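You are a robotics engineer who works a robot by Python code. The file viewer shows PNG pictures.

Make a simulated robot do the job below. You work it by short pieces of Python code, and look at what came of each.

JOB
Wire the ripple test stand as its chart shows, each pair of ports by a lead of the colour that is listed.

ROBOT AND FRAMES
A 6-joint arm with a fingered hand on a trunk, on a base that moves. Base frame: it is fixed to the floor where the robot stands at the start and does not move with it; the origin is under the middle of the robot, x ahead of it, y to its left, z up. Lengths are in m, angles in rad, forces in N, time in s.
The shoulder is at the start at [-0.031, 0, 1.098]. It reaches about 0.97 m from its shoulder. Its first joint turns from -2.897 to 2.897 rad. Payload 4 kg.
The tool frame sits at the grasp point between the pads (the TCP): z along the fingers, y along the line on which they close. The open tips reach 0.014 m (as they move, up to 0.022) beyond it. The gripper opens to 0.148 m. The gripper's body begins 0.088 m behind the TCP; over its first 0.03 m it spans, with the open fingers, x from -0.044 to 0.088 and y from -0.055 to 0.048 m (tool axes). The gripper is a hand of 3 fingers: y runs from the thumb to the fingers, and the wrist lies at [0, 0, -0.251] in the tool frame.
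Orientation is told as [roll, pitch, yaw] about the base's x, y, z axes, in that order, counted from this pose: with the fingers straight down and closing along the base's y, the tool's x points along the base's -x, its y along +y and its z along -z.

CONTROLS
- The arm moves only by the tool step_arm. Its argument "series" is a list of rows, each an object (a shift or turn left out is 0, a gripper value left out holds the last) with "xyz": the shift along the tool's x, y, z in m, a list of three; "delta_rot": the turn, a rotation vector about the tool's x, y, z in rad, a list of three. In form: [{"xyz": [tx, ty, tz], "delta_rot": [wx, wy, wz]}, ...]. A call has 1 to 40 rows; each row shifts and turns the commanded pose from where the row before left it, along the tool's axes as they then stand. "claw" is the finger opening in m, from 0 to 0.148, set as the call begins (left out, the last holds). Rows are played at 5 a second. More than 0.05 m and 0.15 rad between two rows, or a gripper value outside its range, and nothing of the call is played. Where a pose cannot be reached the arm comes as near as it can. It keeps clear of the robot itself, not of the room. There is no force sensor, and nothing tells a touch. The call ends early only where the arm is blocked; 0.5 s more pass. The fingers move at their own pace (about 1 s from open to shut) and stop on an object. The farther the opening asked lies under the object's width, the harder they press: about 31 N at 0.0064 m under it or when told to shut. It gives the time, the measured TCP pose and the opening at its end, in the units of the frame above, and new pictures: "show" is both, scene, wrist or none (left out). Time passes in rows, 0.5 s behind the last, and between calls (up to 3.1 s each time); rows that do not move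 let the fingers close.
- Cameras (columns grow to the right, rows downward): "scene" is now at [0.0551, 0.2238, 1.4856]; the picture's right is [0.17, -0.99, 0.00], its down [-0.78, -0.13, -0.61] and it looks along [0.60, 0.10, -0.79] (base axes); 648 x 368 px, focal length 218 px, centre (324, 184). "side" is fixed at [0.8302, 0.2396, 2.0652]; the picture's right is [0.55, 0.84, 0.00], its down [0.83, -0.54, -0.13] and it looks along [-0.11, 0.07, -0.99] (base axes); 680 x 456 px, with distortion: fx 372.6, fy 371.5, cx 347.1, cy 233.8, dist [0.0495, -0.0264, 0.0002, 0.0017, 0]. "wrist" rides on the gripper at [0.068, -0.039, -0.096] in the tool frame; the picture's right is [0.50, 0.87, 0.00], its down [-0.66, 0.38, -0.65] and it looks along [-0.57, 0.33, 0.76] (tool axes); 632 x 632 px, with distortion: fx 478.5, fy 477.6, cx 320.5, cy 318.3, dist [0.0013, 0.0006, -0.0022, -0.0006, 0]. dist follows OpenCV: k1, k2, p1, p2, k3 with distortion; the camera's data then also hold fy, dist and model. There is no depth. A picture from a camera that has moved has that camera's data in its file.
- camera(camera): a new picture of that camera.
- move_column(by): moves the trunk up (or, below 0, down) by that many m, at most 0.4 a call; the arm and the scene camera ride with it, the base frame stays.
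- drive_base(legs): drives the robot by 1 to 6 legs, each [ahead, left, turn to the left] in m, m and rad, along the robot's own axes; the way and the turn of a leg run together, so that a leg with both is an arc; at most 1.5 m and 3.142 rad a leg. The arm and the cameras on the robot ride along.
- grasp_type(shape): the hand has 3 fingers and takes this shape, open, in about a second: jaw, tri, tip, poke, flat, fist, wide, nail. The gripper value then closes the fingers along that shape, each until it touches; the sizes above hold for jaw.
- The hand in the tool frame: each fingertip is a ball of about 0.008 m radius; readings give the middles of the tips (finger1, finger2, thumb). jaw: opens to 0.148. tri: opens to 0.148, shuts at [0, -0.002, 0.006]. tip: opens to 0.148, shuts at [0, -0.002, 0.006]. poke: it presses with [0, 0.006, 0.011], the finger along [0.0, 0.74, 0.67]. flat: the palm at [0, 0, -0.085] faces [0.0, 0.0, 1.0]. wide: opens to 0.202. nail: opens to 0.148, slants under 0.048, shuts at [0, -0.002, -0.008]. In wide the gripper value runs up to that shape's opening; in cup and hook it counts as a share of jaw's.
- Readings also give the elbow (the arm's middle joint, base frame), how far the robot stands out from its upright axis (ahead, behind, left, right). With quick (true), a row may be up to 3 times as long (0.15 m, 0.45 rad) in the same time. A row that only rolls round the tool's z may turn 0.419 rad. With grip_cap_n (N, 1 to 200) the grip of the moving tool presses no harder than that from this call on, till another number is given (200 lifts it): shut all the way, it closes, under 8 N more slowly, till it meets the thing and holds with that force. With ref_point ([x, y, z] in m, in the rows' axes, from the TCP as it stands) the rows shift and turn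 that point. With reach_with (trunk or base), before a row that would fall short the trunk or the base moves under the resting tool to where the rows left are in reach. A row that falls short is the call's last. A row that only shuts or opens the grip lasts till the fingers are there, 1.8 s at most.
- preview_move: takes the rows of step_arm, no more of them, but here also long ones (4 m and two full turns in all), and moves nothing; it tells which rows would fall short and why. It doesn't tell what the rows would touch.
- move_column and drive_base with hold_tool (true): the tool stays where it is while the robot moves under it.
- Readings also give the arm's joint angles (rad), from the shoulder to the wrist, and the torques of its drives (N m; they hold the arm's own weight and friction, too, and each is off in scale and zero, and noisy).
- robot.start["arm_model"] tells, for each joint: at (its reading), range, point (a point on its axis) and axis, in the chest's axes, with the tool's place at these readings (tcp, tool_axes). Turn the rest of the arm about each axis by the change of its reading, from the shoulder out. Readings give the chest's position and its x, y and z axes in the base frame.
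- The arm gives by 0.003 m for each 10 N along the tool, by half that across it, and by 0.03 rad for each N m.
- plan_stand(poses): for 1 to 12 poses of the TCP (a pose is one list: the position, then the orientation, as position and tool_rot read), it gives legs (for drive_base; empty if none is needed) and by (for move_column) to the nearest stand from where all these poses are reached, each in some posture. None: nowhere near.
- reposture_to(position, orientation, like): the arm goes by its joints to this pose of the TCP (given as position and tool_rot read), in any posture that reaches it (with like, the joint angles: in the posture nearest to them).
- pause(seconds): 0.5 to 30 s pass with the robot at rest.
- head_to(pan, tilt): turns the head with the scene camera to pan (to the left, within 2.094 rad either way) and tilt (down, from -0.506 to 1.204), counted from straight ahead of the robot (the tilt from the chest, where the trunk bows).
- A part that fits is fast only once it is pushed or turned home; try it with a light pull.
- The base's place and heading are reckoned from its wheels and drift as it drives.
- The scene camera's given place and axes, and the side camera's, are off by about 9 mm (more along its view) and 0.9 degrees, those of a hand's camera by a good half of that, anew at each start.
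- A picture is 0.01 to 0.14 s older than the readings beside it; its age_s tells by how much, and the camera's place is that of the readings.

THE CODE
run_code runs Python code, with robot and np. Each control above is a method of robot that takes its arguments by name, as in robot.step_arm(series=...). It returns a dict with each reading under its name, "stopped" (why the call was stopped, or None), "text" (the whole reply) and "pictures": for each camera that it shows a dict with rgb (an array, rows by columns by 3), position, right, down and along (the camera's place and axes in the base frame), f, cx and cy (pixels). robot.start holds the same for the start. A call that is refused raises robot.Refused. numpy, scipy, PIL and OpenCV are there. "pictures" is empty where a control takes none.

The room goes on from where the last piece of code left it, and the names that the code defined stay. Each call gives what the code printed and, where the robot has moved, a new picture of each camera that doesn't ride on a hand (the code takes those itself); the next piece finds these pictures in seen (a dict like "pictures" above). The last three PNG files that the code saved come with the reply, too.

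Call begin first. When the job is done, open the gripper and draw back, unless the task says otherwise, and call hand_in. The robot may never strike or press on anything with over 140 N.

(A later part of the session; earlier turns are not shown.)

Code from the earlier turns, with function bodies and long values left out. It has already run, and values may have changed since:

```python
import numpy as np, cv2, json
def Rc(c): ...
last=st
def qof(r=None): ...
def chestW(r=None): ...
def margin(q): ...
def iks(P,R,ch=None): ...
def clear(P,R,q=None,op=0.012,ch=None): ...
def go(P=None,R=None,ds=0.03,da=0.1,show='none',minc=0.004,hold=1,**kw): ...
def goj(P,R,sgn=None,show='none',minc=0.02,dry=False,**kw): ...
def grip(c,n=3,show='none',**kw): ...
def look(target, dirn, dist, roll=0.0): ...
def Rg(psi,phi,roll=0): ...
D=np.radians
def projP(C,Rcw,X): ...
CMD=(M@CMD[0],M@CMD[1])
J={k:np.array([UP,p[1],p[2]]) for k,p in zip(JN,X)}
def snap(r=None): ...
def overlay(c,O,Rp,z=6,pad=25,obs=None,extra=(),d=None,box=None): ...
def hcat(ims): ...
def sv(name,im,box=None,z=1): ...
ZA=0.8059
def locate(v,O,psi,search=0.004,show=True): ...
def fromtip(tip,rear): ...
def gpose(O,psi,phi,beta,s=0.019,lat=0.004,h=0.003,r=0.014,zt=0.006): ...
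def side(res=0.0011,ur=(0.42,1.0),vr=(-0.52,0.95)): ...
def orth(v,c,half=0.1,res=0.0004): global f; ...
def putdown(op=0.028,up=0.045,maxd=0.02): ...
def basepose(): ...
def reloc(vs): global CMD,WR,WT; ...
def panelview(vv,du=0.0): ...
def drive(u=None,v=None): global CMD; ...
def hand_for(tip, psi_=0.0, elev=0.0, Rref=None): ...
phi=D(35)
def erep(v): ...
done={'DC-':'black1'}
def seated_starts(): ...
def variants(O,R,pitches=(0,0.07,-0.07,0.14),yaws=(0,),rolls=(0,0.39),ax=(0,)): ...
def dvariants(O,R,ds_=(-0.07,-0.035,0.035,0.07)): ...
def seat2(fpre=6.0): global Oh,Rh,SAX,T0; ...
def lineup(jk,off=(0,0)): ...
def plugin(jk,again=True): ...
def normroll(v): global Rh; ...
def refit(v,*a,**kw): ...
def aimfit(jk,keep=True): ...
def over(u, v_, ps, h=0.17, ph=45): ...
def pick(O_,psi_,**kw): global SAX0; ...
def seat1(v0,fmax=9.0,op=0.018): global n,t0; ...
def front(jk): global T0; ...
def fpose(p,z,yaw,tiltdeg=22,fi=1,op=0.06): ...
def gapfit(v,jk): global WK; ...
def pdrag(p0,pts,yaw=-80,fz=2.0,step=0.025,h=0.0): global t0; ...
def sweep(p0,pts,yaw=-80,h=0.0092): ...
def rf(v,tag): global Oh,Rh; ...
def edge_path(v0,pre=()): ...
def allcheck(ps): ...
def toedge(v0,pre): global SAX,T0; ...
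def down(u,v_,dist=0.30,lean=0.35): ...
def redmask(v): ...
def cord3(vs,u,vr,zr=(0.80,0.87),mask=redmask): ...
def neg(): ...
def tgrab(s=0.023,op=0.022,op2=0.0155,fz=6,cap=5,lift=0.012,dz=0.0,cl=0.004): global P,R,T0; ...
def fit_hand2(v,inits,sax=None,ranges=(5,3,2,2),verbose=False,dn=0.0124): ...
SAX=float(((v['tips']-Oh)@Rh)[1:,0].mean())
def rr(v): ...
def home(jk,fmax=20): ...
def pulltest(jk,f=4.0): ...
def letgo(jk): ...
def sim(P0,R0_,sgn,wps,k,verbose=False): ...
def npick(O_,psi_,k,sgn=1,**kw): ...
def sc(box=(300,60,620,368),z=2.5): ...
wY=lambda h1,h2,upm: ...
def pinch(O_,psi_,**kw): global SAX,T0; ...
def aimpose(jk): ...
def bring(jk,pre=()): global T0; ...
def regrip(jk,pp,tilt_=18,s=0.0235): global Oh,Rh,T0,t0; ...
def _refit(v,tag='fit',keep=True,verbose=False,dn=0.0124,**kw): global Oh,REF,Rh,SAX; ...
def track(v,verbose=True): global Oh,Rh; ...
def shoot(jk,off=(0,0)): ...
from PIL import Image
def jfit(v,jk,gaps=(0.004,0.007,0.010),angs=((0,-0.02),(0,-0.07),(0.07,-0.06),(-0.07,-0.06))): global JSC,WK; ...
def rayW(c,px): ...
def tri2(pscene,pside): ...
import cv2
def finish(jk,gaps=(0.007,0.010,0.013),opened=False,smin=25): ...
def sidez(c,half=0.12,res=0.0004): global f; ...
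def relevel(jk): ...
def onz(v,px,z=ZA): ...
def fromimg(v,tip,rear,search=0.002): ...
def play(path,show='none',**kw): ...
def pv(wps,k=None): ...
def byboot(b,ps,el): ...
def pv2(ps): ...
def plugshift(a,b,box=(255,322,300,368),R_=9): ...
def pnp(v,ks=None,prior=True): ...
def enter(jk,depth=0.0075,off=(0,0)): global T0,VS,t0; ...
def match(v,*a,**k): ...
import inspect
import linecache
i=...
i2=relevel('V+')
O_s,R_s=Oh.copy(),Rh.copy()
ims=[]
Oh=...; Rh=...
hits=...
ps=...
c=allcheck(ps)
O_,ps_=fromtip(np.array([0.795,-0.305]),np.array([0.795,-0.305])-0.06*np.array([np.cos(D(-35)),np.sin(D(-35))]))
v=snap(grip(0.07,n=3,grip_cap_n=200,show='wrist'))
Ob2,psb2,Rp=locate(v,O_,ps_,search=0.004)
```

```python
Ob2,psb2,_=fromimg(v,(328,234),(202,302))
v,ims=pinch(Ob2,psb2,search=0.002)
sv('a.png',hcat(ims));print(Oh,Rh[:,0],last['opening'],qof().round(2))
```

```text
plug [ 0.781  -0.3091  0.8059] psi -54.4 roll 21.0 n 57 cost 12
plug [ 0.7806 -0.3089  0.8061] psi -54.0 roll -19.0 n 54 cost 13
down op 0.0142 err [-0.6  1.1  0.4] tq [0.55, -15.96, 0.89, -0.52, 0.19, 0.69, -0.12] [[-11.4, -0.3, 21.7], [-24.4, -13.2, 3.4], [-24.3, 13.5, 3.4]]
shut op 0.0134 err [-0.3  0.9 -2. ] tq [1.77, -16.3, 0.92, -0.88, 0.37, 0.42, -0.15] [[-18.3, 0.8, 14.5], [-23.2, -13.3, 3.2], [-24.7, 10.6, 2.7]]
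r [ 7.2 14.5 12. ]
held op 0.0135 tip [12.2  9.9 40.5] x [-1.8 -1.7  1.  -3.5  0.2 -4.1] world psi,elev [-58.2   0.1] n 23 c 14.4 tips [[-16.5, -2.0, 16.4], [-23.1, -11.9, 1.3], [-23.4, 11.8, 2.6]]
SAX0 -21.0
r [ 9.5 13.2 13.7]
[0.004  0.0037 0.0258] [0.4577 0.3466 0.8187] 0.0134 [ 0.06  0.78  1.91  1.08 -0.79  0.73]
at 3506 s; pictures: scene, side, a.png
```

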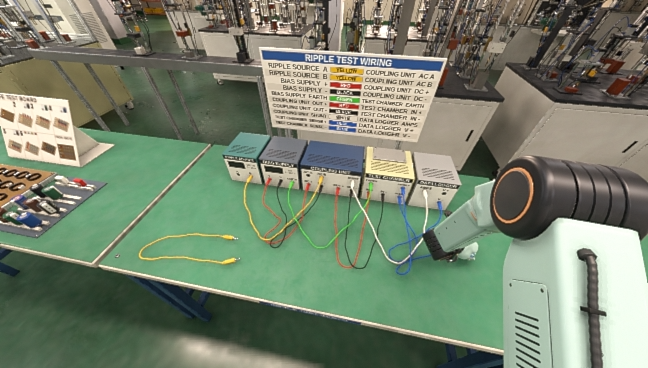

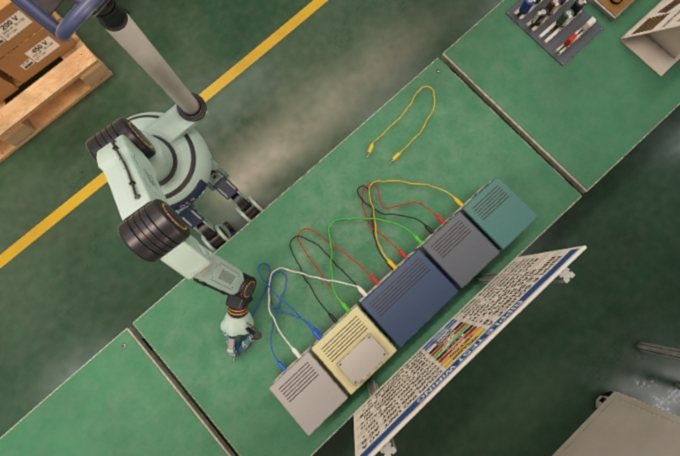

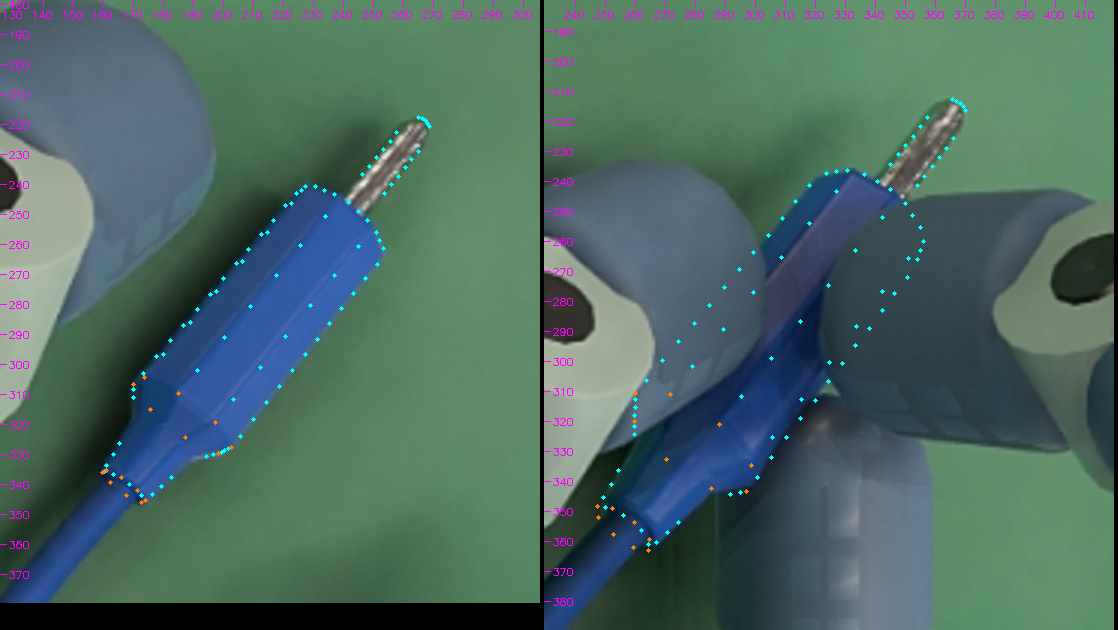

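```python
v,i=bring('V+',[([0.797,-0.315,0.85],-52),([0.82,-0.275,0.88],-30),([0.825,-0.235,0.888],-10)])
i2=relevel('V+');sv('a.png',hcat([i,i2]))
```

```text
{'ok': True, 'margin': 0.422, 'dq': 0.105, 'q': array([ 0.33,  0.55,  2.14, -0.56, -0.72,  1.29]), 'sing': 0.66, 'table': 0.0226, 'box': 0.1091, 'chart': 0.2991}
[ 0.771 -0.282  0.86 ] r [ 9.5 13.7 13.7] 0.0131
[ 0.783 -0.254  0.89 ] r [ 9.5 13.7 13.7] 0.0132
[ 0.783 -0.228  0.898] r [ 9.5 14.2 13.7] 0.0132
[ 0.775 -0.214  0.897] r [ 9.5 14.2 13.7] 0.0132
fit score 21.8 alt [] tip [13.7 11.5 40.2] tilt 39.2 world [0.  4.3] tips [[-16.2, -1.5, 17.2], [-23.4, -12.3, 1.9], [-24.2, 12.4, 4.0]]
fit score 22.3 alt [] tip [14.1 11.4 39.7] tilt 39.7 world [0.2 0.8] tips [[-15.8, -1.5, 16.9], [-23.2, -12.4, 1.7], [-23.9, 12.3, 3.8]]
at 3513 s; pictures: scene, side, a.png
```

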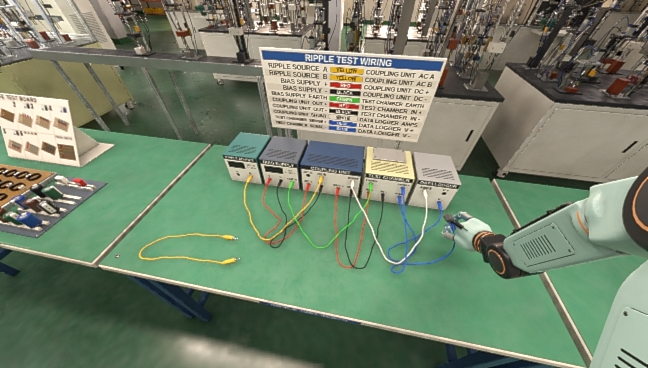

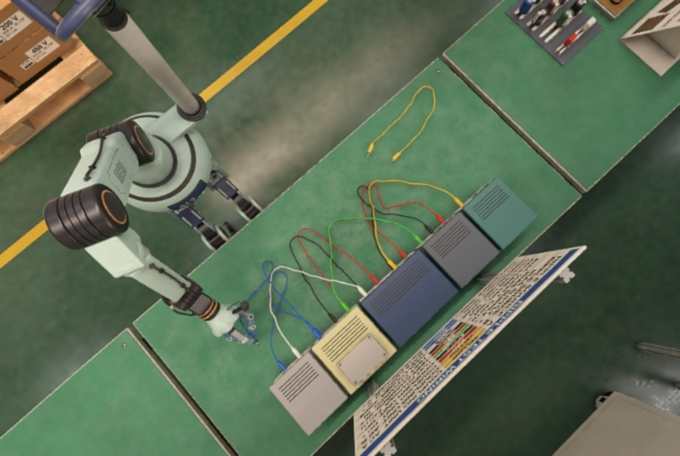

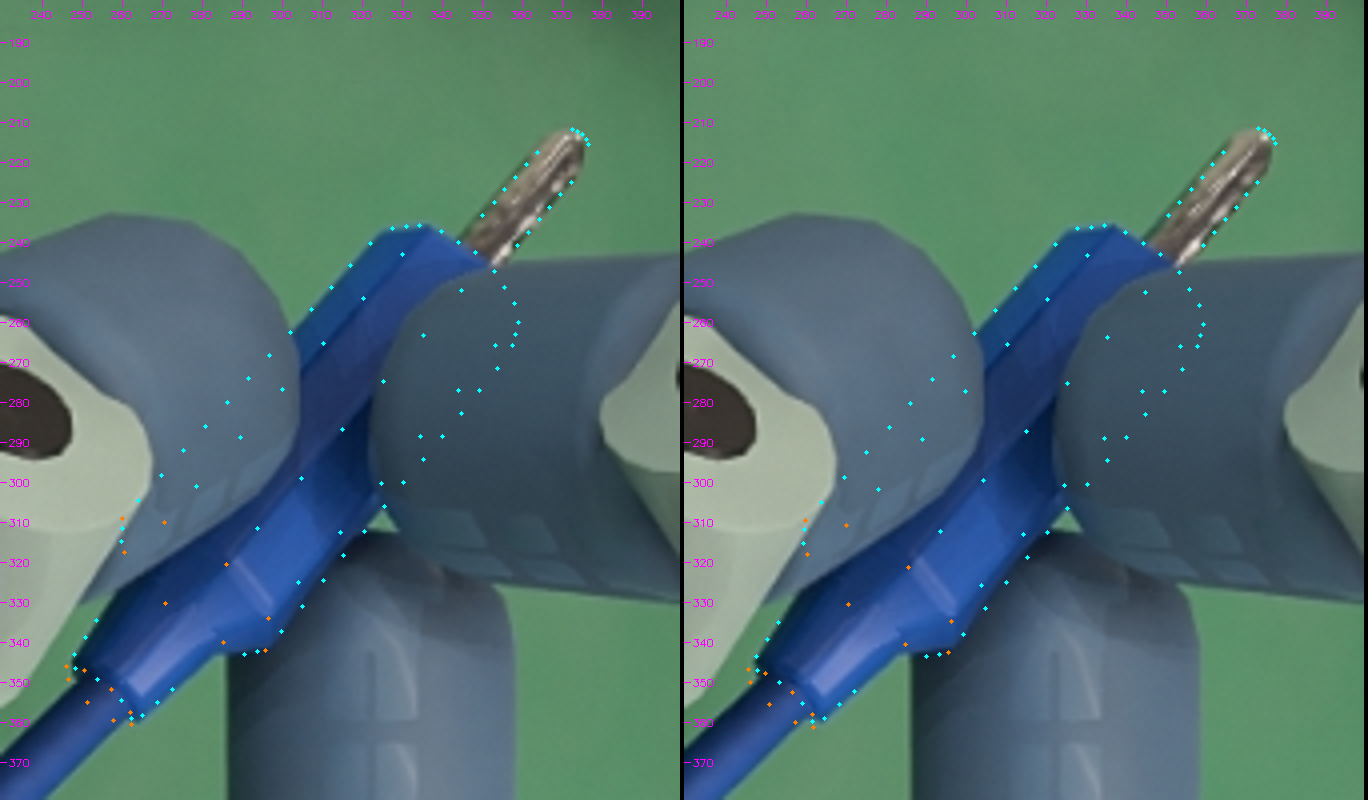

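```python
i2=relevel('V+')
ok=shoot('V+',off=(0,0.1))
```

```text
fit score 21.8 alt [] tip [15.3 10.8 39.5] tilt 40.3 world [2.8 1. ] tips [[-15.9, -0.9, 16.7], [-23.6, -12.5, 1.7], [-24.2, 12.0, 4.0]]
track [-0.5  0.5  0.1]
[[-8.0, -0.2, 0.5, 0.8, 0.0, 0.0], [-6.8, -0.1, 0.2, 1.1, 0.0, 0.0], [-5.9, -0.7, 0.7, -0.1, 0.0, 0.0], [-3.9, -0.6, -0.1, -1.9, 0.0, 0.0], [-2.0, 0.2, -0.6, 0.1, 0.0, 0.0], [-2.3, 0.2, -0.6, -0.4, 0.0, 0.0], [-3.3, 0.0, -0.8, -0.6, 0.0, 0.0], [-2.0, -0.0, 0.1, -0.4, 0.0, 0.0], [-1.0, 0.1, -0.1, -0.5, 0.0, 0.0], [-0.3, 0.2, 0.1, 1.5, 0.0, 0.0], [2.0, -0.6, -0.5, 0.6, 0.0, -0.0], [2.7, -0.2, 0.7, -0.8, 0.0, 0.0], [4.3, -1.0, -0.6, 1.0, 0.1, 0.3], [4.4, -0.1, 0.6, 2.8, 0.1, 0.3], [5.4, -0.6, 0.9, 2.7, 0.1, 0.6], [6.1, -0.4, -0.4, 2.9, 0.4, 1.0], [6.3, 0.2, -0.6, 3.0, 0.4, 0.9], [8.6, 0.3, -0.8, 4.7, 0.6, 1.4]]
entered True
at 3525 s; pictures: scene, side, b.png, c.png
```

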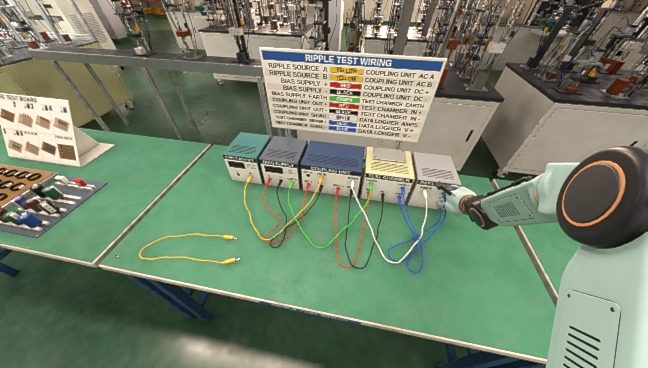

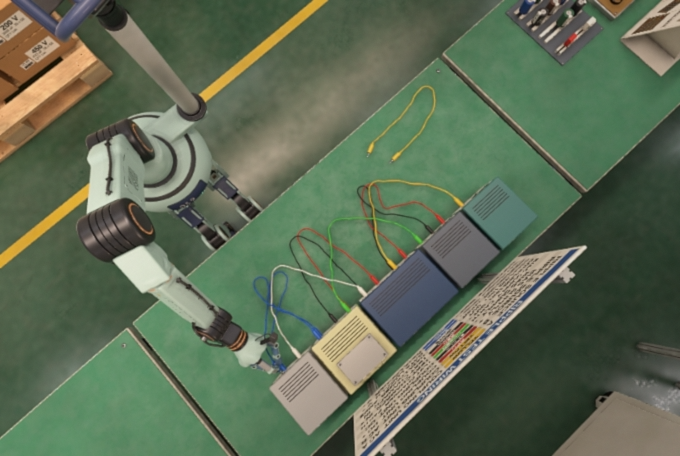

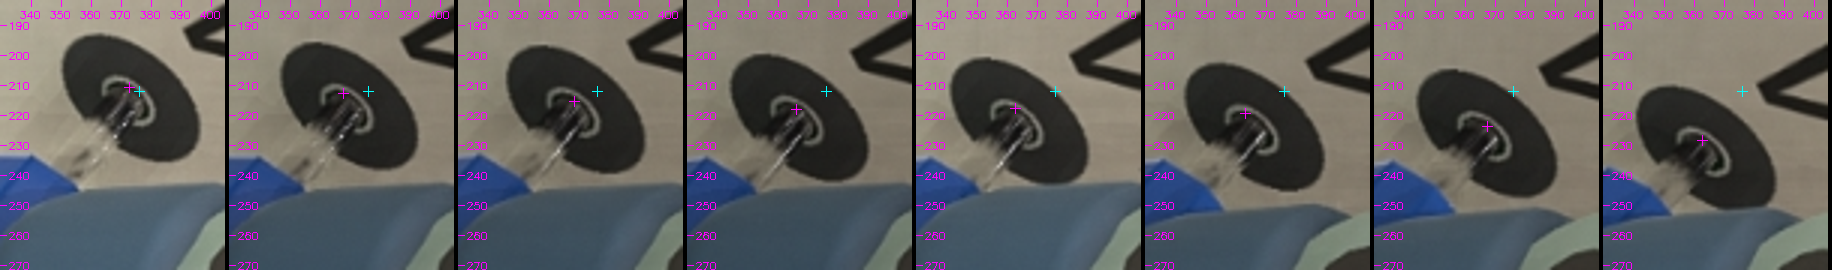

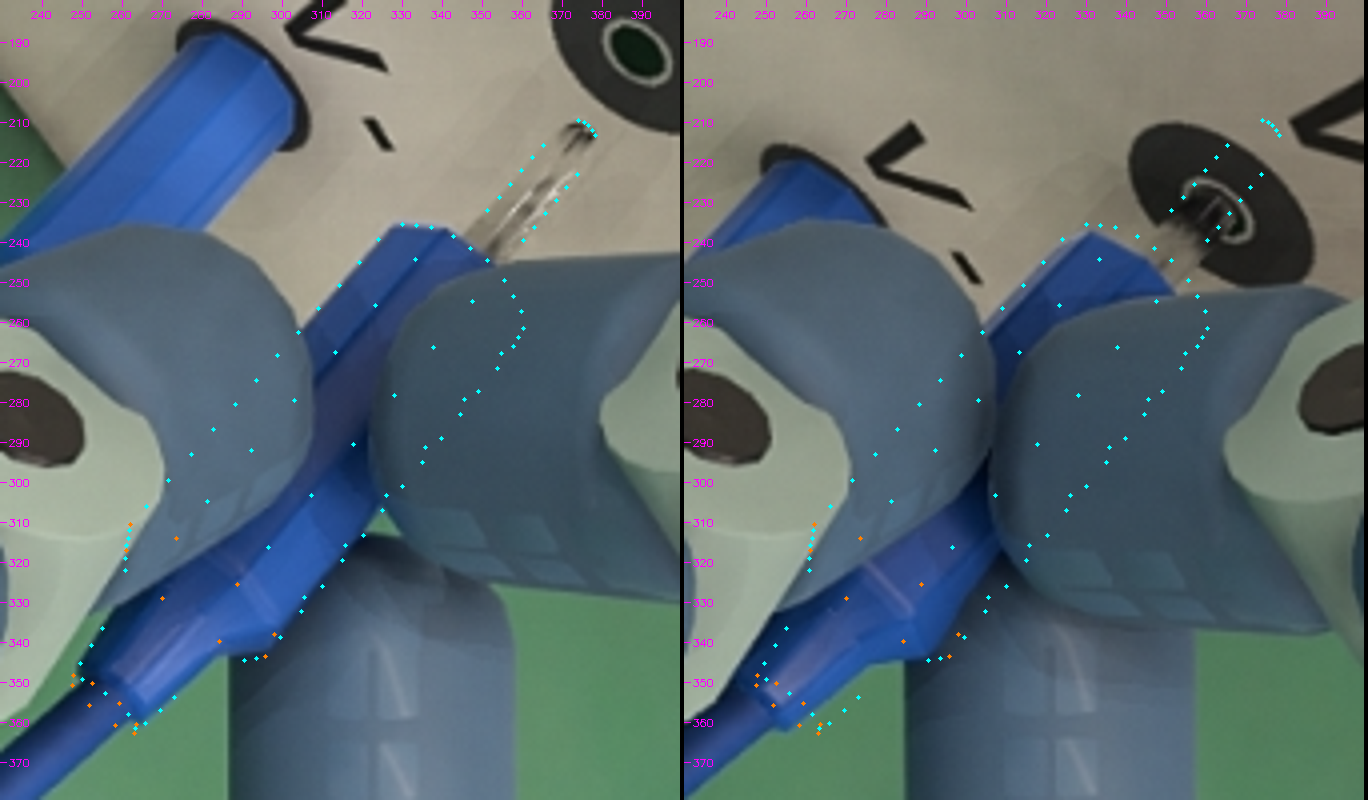

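```python
x=finish('V+')
```

```text
V+ gap mm 10.6 lat [-0.3  0.1] yaw,pitch [-2.3 -3.1] score 33.3
regrip err [ 0.3 -0.1 -0.2] r [11.7 10.3 13.3] F [-0.   0.3  0.1]
[(8.4, 6.4, 1.1), (10.2, 4.7, 0.4), (12.1, 1.9, -0.1), (13.4, 7.8, 1.4), (14.5, 9.2, 1.7), (15.8, 12.5, 1.2), (18.4, 12.9, 1.7), (19.3, 9.7, 1.1), (20.4, 12.1, 0.5), (20.6, 19.8, 2.0), (21.5, 22.3, 2.2)] lat [-1.1  0.9] [-22.3   0.9   2.2] slip 1.5
pull [ 6.2 -1.1  0.1] depth 19.5
re-press [-4.2 -1.1  1.1]
V+ gap mm -0.7 lat [ 0.1 -0.2] yaw,pitch [ 0.7 -1.8] score 42.8
at 3547 s; pictures: scene, side, a.png
```

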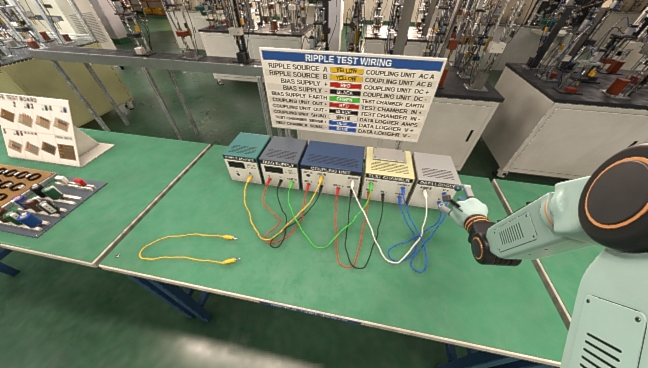

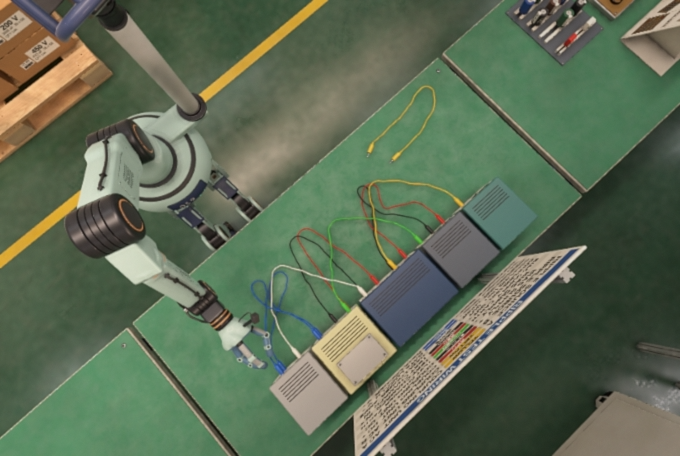

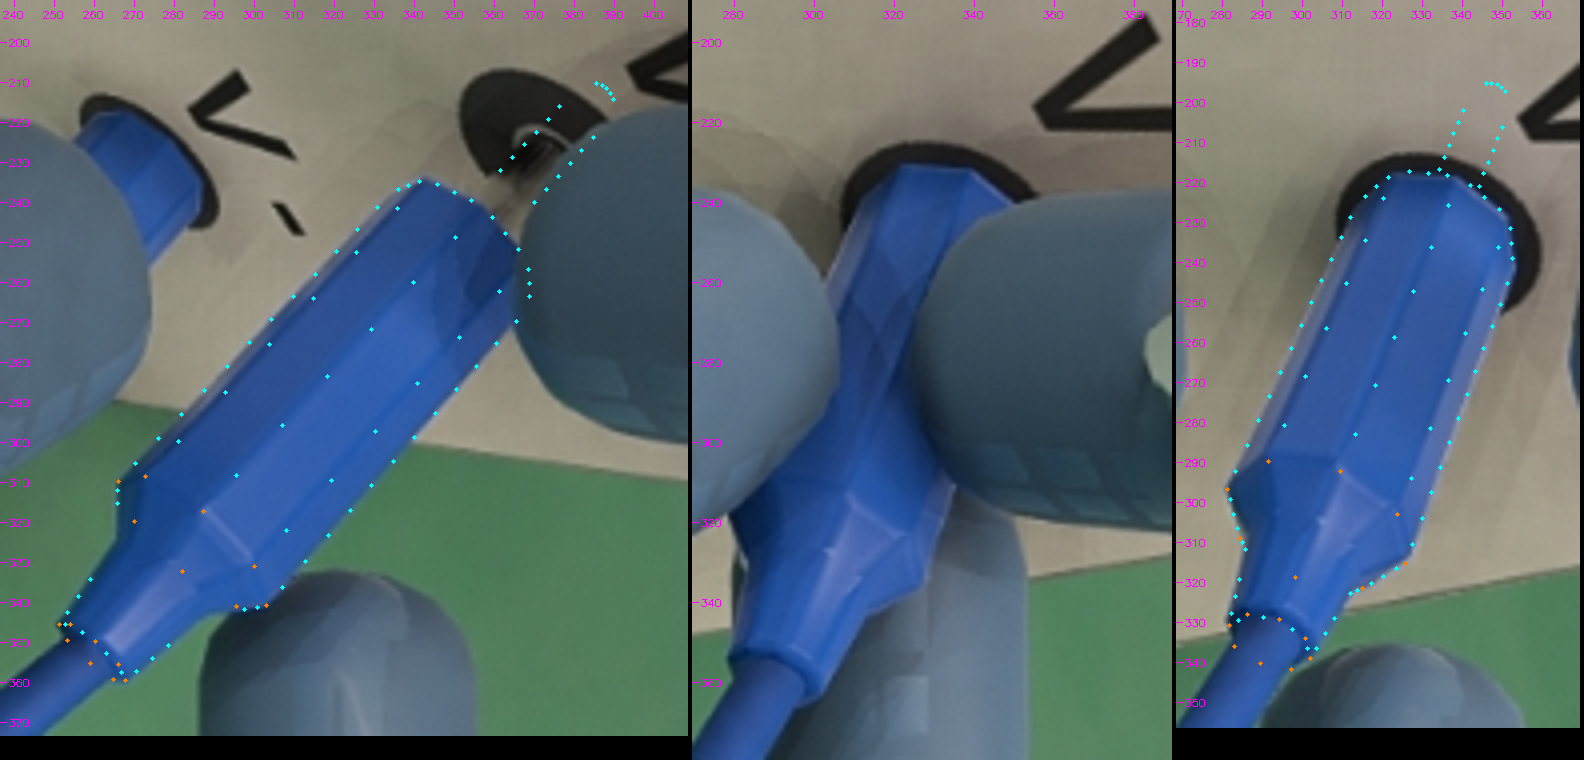

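```python
done['V+']='blue1'
go(CMD[0]+[-0.04,0,0.05]);grip(0.14,n=3,grip_cap_n=200)
v=down(0.70,basepose()[1],0.34)
def topcheck(vv,dist=0.24,lean=0.22):
    P,R=look([0.915,vv,0.87],[lean,0,-1],dist,0)
    return snap(goj(P,R,show='wrist',minc=0.012))
def plugcrops(v,ks,z=4,h=(26,26,26,62)):
    ims=[]
    for k in ks:
        p=projP(v['position'],Rc(v),np.array([J[k]]))[0].astype(int)
        if 35<p[0]<597 and 70<p[1]<600:
            I=Image.fromarray(v['rgb'].astype(np.uint8)).crop((p[0]-32,p[1]-50,p[0]+32,p[1]+30));a=np.array(I.resize((I.width*z,I.height*z),Image.LANCZOS)).copy()
            cv2.putText(a,k,(4,18),cv2.FONT_HERSHEY_SIMPLEX,0.6,(255,0,255),2);ims.append(a)
    return ims
VC=[topcheck(-0.17),topcheck(-0.02),topcheck(0.11)]
sv('a.png',hcat([x['rgb'] for x in VC]))
```

```text
Traceback (most recent call last):
  File "code322", line 15, in <module>
    VC=[topcheck(-0.17),topcheck(-0.02),topcheck(0.11)]
        ~~~~~~~~^^^^^^^
  File "code322", line 6, in topcheck
    return snap(goj(P,R,show='wrist',minc=0.012))
                ~~~^^^^^^^^^^^^^^^^^^^^^^^^^^^^^
RuntimeError: no ik
at 3554 s; pictures: scene, side
```

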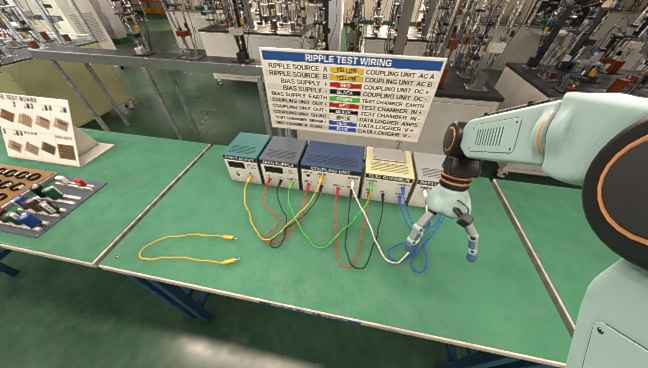

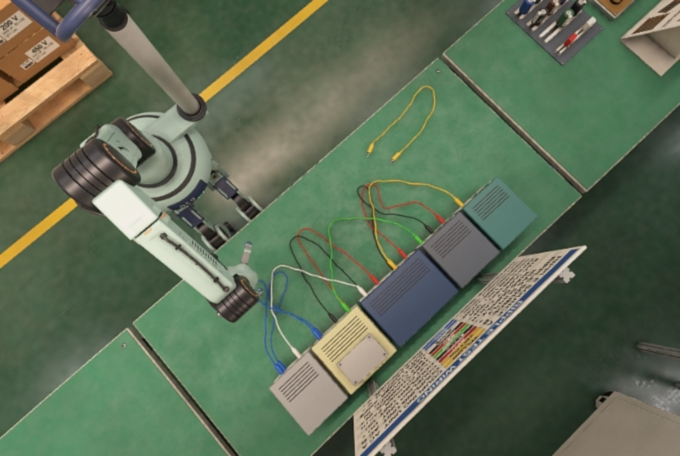

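```python
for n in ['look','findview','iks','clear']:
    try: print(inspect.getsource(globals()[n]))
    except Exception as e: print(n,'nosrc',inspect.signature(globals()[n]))
ch=chestW()
for lean in (0.2,0.35,0.5):
  for roll in (0,60,90,120,180,-120,-90,-60):
    P,R=look([0.915,-0.14,0.87],[lean,0,-1],0.24,D(roll));s=iks(P,R)
    o=[(int(np.sign(q[4])),round(margin(q),2),round(float(abs(q[4])),2),{k:round(x,3) for k,x in clear(P,R,q,0.14,ch).items()}) for q in s]
    if o: print(lean,roll,P.round(2),o)
```

```text
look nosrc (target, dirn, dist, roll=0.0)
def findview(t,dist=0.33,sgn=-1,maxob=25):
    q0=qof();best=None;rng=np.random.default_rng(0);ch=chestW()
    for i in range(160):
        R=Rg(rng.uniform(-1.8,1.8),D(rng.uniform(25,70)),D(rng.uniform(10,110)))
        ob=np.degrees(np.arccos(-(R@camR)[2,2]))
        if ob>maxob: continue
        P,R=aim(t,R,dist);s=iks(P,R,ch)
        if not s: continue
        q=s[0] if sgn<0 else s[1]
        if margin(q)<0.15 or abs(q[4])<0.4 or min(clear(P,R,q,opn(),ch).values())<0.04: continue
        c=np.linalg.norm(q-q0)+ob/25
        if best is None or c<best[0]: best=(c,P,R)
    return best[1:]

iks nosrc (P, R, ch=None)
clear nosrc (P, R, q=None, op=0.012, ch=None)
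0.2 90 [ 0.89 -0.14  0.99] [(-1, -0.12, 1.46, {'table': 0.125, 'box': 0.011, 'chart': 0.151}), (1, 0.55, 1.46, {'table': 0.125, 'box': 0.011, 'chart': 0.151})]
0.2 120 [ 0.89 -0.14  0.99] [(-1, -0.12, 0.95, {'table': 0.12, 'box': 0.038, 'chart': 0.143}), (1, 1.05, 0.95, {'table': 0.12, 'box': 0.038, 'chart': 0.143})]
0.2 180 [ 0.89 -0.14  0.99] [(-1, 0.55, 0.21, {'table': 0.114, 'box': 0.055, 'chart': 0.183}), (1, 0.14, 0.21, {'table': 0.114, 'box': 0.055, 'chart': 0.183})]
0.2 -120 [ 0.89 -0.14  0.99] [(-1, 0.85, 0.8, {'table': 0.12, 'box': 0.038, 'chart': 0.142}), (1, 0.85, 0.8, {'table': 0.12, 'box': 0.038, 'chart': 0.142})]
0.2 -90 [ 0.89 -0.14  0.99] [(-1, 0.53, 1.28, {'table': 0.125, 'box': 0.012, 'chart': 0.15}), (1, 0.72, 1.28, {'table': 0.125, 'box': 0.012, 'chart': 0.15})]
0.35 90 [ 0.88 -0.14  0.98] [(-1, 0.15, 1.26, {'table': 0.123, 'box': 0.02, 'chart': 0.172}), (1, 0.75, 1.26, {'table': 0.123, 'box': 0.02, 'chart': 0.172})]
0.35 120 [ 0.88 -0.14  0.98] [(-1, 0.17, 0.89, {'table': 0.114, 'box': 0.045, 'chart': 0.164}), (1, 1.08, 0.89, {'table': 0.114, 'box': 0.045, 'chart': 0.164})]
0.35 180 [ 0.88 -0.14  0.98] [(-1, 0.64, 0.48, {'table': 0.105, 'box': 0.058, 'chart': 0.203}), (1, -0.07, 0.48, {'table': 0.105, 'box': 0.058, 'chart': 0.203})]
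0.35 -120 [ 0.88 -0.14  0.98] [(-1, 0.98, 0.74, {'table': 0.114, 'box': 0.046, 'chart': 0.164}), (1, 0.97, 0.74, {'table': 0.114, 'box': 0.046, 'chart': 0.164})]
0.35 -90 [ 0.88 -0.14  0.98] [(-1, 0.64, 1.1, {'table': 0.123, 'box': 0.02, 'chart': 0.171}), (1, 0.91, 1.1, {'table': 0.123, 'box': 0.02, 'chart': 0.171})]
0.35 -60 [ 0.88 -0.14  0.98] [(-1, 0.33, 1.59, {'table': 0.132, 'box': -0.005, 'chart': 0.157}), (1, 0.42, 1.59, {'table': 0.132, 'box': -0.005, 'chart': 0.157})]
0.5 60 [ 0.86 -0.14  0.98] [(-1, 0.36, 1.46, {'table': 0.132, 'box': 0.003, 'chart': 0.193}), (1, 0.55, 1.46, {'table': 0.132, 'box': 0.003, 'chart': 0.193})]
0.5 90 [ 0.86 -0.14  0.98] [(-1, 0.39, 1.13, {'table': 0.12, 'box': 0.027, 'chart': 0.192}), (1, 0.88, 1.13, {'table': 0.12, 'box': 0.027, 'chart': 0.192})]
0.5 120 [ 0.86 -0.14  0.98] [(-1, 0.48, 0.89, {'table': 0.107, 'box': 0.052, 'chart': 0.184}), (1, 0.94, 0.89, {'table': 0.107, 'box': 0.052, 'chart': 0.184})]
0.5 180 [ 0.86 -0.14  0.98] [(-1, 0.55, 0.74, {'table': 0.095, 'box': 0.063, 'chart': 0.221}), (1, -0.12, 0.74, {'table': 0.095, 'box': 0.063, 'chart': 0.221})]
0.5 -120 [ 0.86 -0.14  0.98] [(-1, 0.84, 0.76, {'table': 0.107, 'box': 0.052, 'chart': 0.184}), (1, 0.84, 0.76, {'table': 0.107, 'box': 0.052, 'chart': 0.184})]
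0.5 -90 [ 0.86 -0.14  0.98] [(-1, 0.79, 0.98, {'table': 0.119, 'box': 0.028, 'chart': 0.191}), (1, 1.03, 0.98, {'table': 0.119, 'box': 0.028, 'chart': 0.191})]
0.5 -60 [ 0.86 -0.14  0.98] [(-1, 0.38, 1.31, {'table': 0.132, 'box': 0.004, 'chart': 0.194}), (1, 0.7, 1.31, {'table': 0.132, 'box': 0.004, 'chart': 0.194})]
at 3554 s; pictures: none, as the robot has not moved
```

```python
def topcheck(vv,dist=0.275,lean=0.35,roll=-120):
    P,R=look([0.915,vv,0.87],[lean,0,-1],dist,D(roll))
    return snap(goj(P,R,show='wrist',minc=0.03))
P,R=look([0.915,-0.17,0.87],[0.35,0,-1],0.30,D(-120));goj(P+[-0.12,0,0.0],R,minc=0.03)
VC=[topcheck(-0.17),topcheck(-0.03),topcheck(0.12)]
def plugortho(v,k,z=0.00012):
    # resample on the horizontal plane through the jack's axis: u to the top, v to the left
    us=np.arange(0.935,0.868,-z);vs=np.arange(J[k][1]+0.016,J[k][1]-0.016,-z);U,V=np.meshgrid(us,vs,indexing='ij')
    X=np.stack([U,V,np.full_like(U,J[k][2])],-1).reshape(-1,3);p=projP(v['position'],Rc(v),X).reshape(*U.shape,2).astype(np.float32)
    a=cv2.remap(v['rgb'].astype(np.uint8),p[...,0],p[...,1],cv2.INTER_CUBIC).copy();cv2.putText(a,k,(4,22),cv2.FONT_HERSHEY_SIMPLEX,0.8,(255,0,255),2);return a
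sv('a.png',hcat([x['rgb'] for x in VC]))
sv('b.png',hcat([plugortho(VC[0],k) for k in ('V+','V-','AMPS')]+[plugortho(VC[1],k) for k in ('S+','S-','IN-')]))
sv('c.png',hcat([plugortho(VC[2],k) for k in ('CE','IN+','SH','OUT-','OUT+')]))
```

```text
at 3564 s; pictures: scene, side, a.png, b.png, c.png
```

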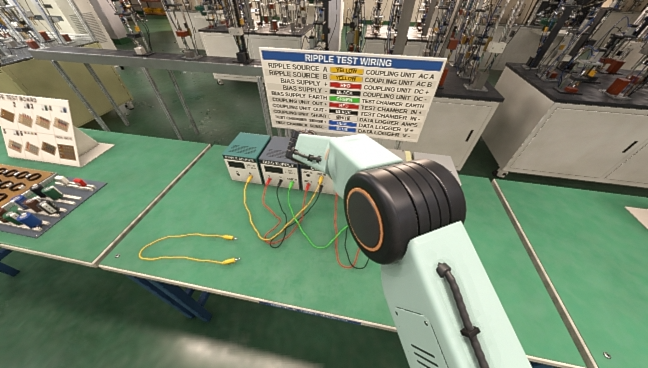

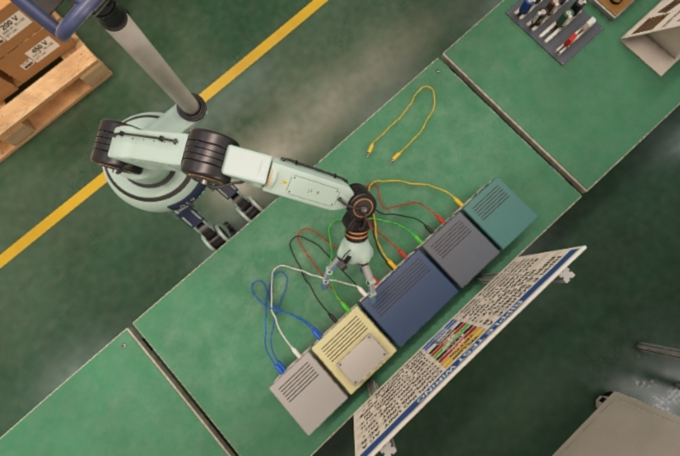

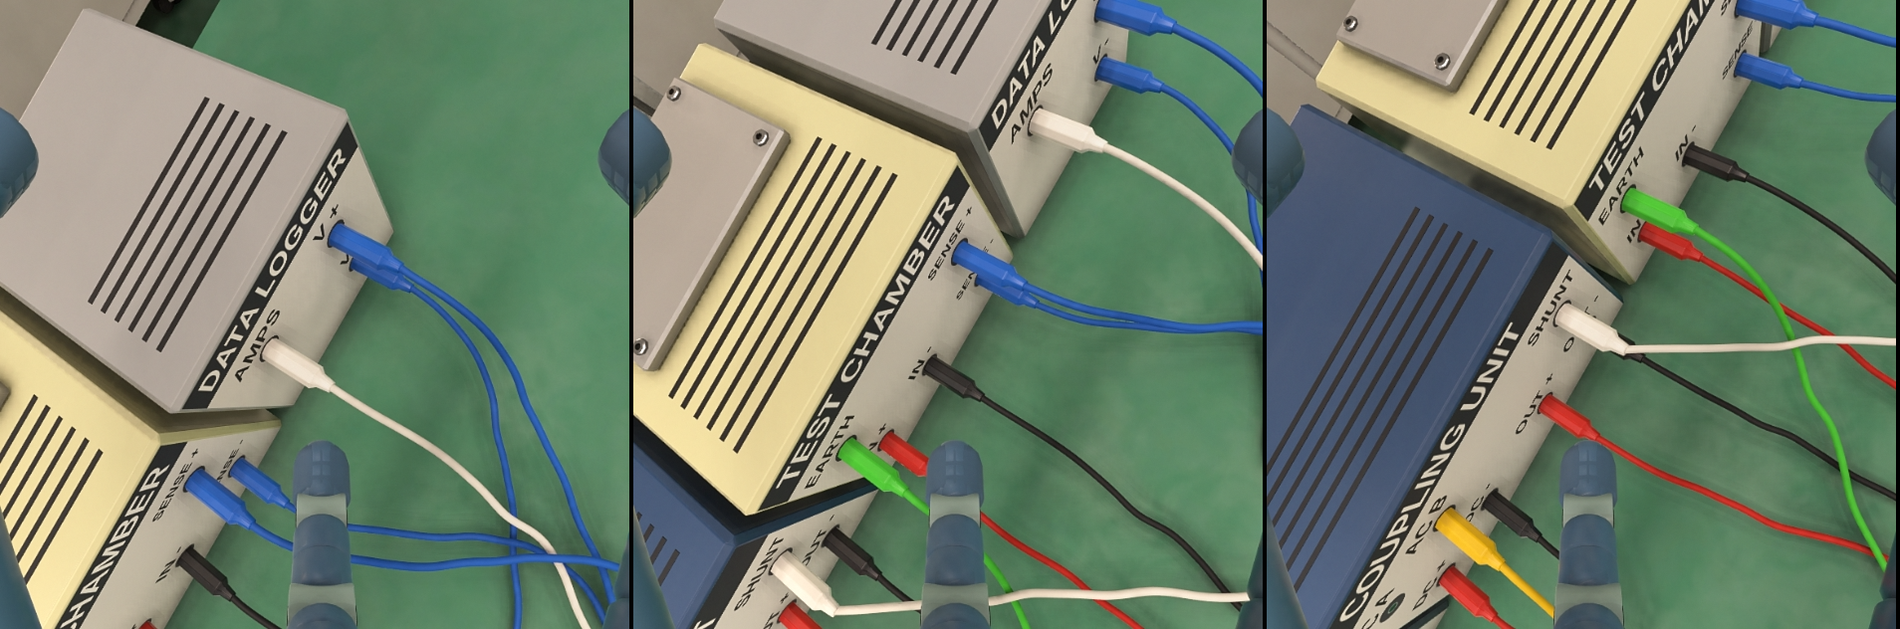

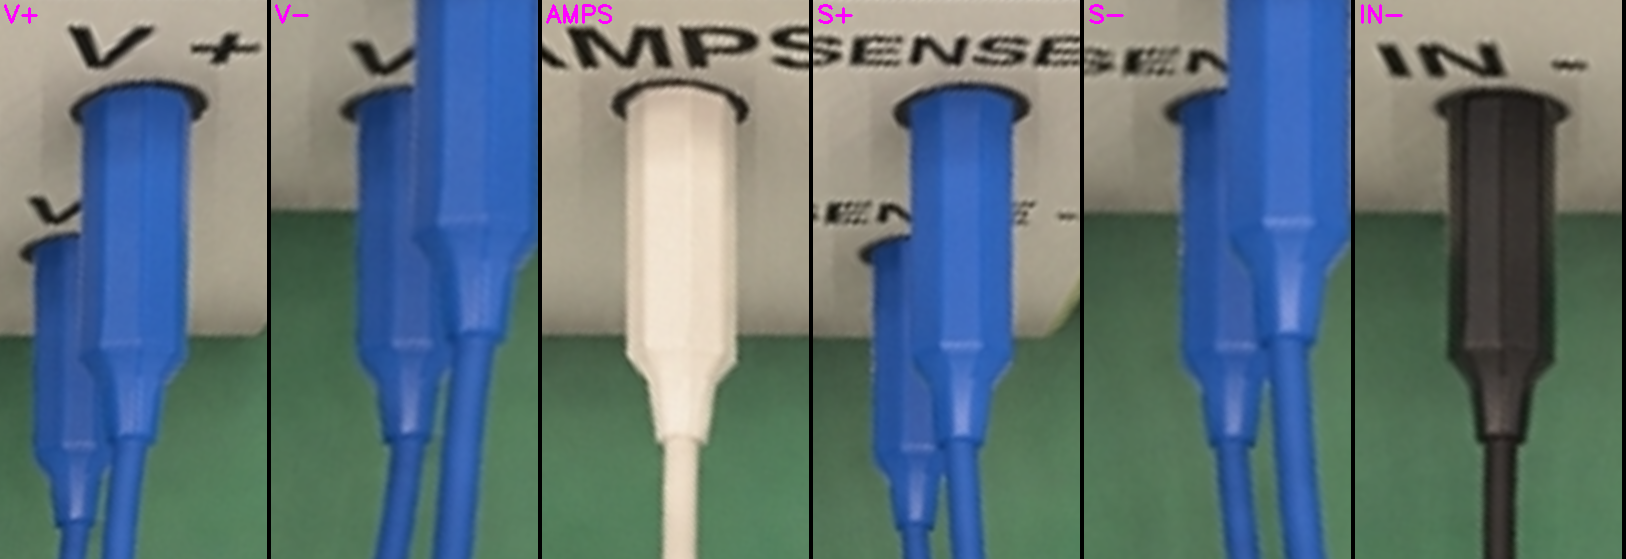

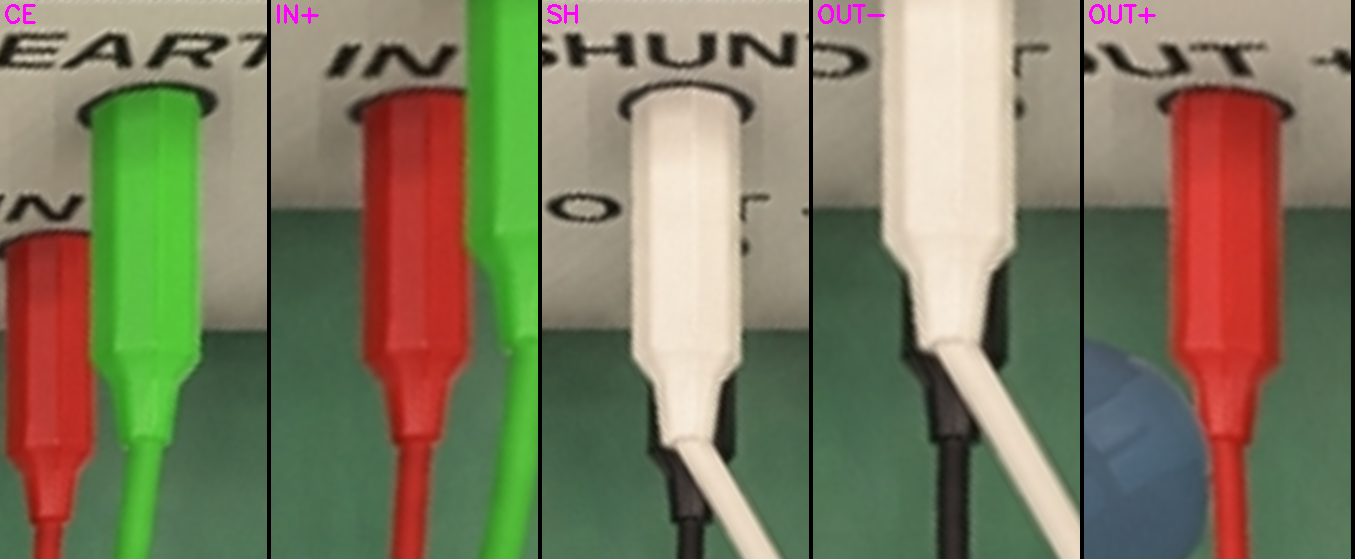

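```python
go(CMD[0]+[-0.12,-0.08,0.02])
v=down(0.70,basepose()[1],0.34)
drive(0.21,0.48);HEAD=np.array([basepose()[0]+0.06,basepose()[1]+0.23,1.50])
reloc([panelview(0.60),panelview(0.46),panelview(0.33)])
v=down(0.62,0.56,0.33);sv('a.png',hcat([v['rgb'],orth(v,(0.62,0.58),0.2,0.00063)]))
```

```text
base [0.207 0.474 0.003]
reloc [['A'], ['A', 'ACA'], ['ACA']] [ 0.8 -9.3 -0.7 -6.4] rms 0.15 base [ 0.208  0.47  -0.004]
at 3584 s; pictures: scene, side, a.png
```

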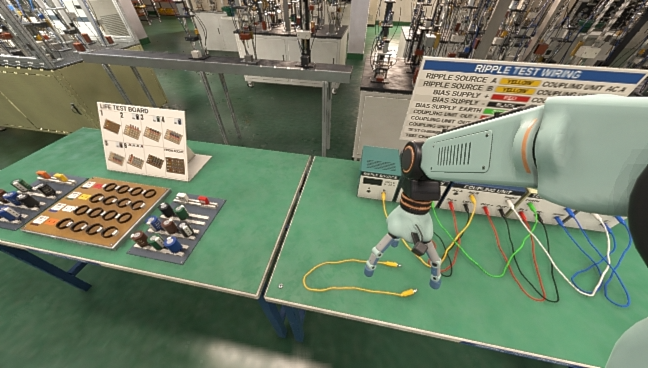

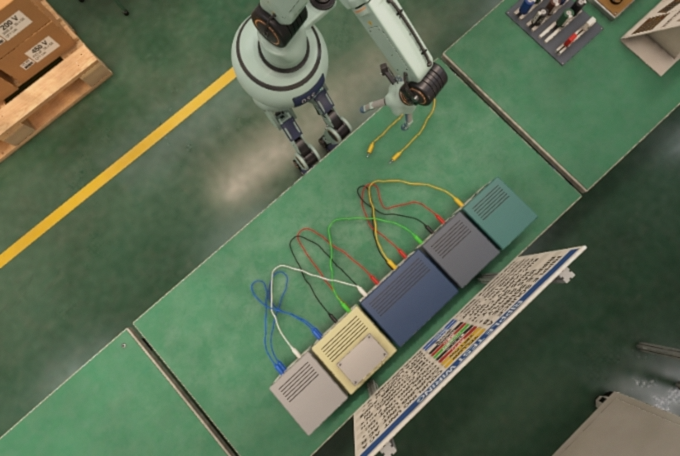

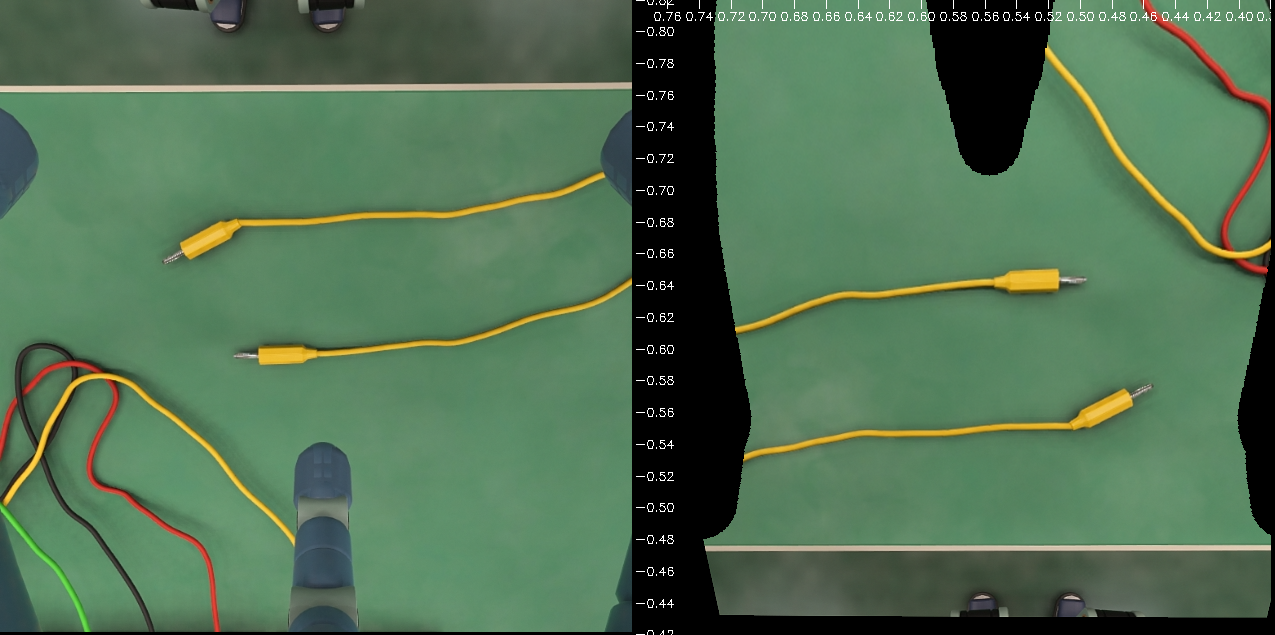

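```python
Oy1,psy1,_=fromimg(v,(234,356),(317,353));Oy2,psy2,_=fromimg(v,(164,262),(240,223))
for nm,(P,R) in dict(y1=gpose(Oy1,psy1,phi,0,0.02,0),y2=gpose(Oy2,psy2,phi,0,0.02,0),A=(J['A']-[0.04,0,-0.01],Rg(0,phi)),Aaim=(J['A']-[0.1,0,-0.01],Rg(0,phi)),A18=(J['A']-[0.03,0,0],Rg(0,D(18))),ACA=(J['ACA']-[0.145,0,0],Rg(0,phi)),ACA18=(J['ACA']-[0.03,0,0],Rg(0,D(18)))).items():
    for dz in (0,0.11):
        s=iks(P+[0,0,dz],R);print(nm,dz,[(q.round(2).tolist(),round(margin(q),2)) for q in s[:1]])
```

```text
plug [0.6444 0.5145 0.8058] psi -89.0 roll -26.0 n 55 cost 31
plug [0.5697 0.4706 0.8058] psi -63.2 roll 0.0 n 58 cost 6
y1 0 [([-0.53, 0.92, 1.61, 2.23, -1.29, 0.65], 0.63)]
y1 0.11 [([-0.54, 0.69, 1.68, 2.27, -1.4, 0.53], 0.6)]
y2 0 [([-0.6, 0.76, 2.25, 1.69, -1.05, 1.05], 0.31)]
y2 0.11 [([-0.63, 0.43, 2.33, 1.84, -1.1, 0.78], 0.24)]
A 0 [([-0.3, 0.8, 1.71, 0.54, -0.53, 0.7], 0.86)]
A 0.11 [([-0.31, 0.57, 1.75, 0.8, -0.38, 0.42], 0.82)]
Aaim 0 [([-0.33, 0.73, 1.92, 0.49, -0.66, 0.8], 0.64)]
Aaim 0.11 [([-0.35, 0.47, 1.96, 0.69, -0.49, 0.57], 0.6)]
A18 0 [([-0.3, 0.95, 1.71, 0.36, -0.96, 0.88], 0.85)]
A18 0.11 [([-0.31, 0.69, 1.82, 0.42, -0.82, 0.8], 0.75)]
ACA 0 [([0.38, 0.58, 2.08, -0.56, -0.69, 1.32], 0.48)]
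ACA 0.11 [([0.4, 0.33, 2.09, -0.83, -0.5, 1.62], 0.48)]
ACA18 0 [([0.32, 0.83, 1.76, -0.41, -0.9, 1.26], 0.81)]
ACA18 0.11 [([0.33, 0.59, 1.82, -0.5, -0.74, 1.37], 0.75)]
at 3584 s; pictures: none, as the robot has not moved
```

```python
v,ims=pinch(Oy1,psy1,search=0.003)
sv('a.png',hcat(ims));print(Oh,Rh[:,0],last['opening'],qof().round(2))
```

```text
plug [0.6434 0.5147 0.8064] psi -87.8 roll 0.0 n 56 cost 7
down op 0.0149 err [ 0.9 -0.8 -1.5] tq [-2.35, -17.05, 0.88, -1.46, 0.78, 1.2, -0.09] [[-11.6, 0.2, 19.1], [-22.1, -13.1, 4.0], [-23.6, 10.7, 3.1]]
shut op 0.0125 err [ 0.3 -0.3 -2.1] tq [-2.69, -13.66, 0.79, -0.45, 1.75, 1.87, -0.19] [[-17.4, -0.1, 13.4], [-20.5, -12.7, 4.6], [-22.8, 9.7, 2.7]]
r [ 6.4 13.3 10.9]
held op 0.0111 tip [12.3  7.5 40.9] x [ -3.    0.1  -0.4 -23.4   0.3  -0. ] world psi,elev [-88.   -0.3] n 25 c 11.2 tips [[-19.2, -6.1, 14.9], [-22.0, -12.2, -0.7], [-22.1, 9.2, 6.6]]
SAX0 -21.1
r [ 4.7 13.6 12.4]
[0.0034 0.0023 0.0261] [0.4927 0.2853 0.8221] 0.0109 [-0.53  0.89  1.64  2.21 -1.28  0.65]
at 3608 s; pictures: scene, side, a.png
```

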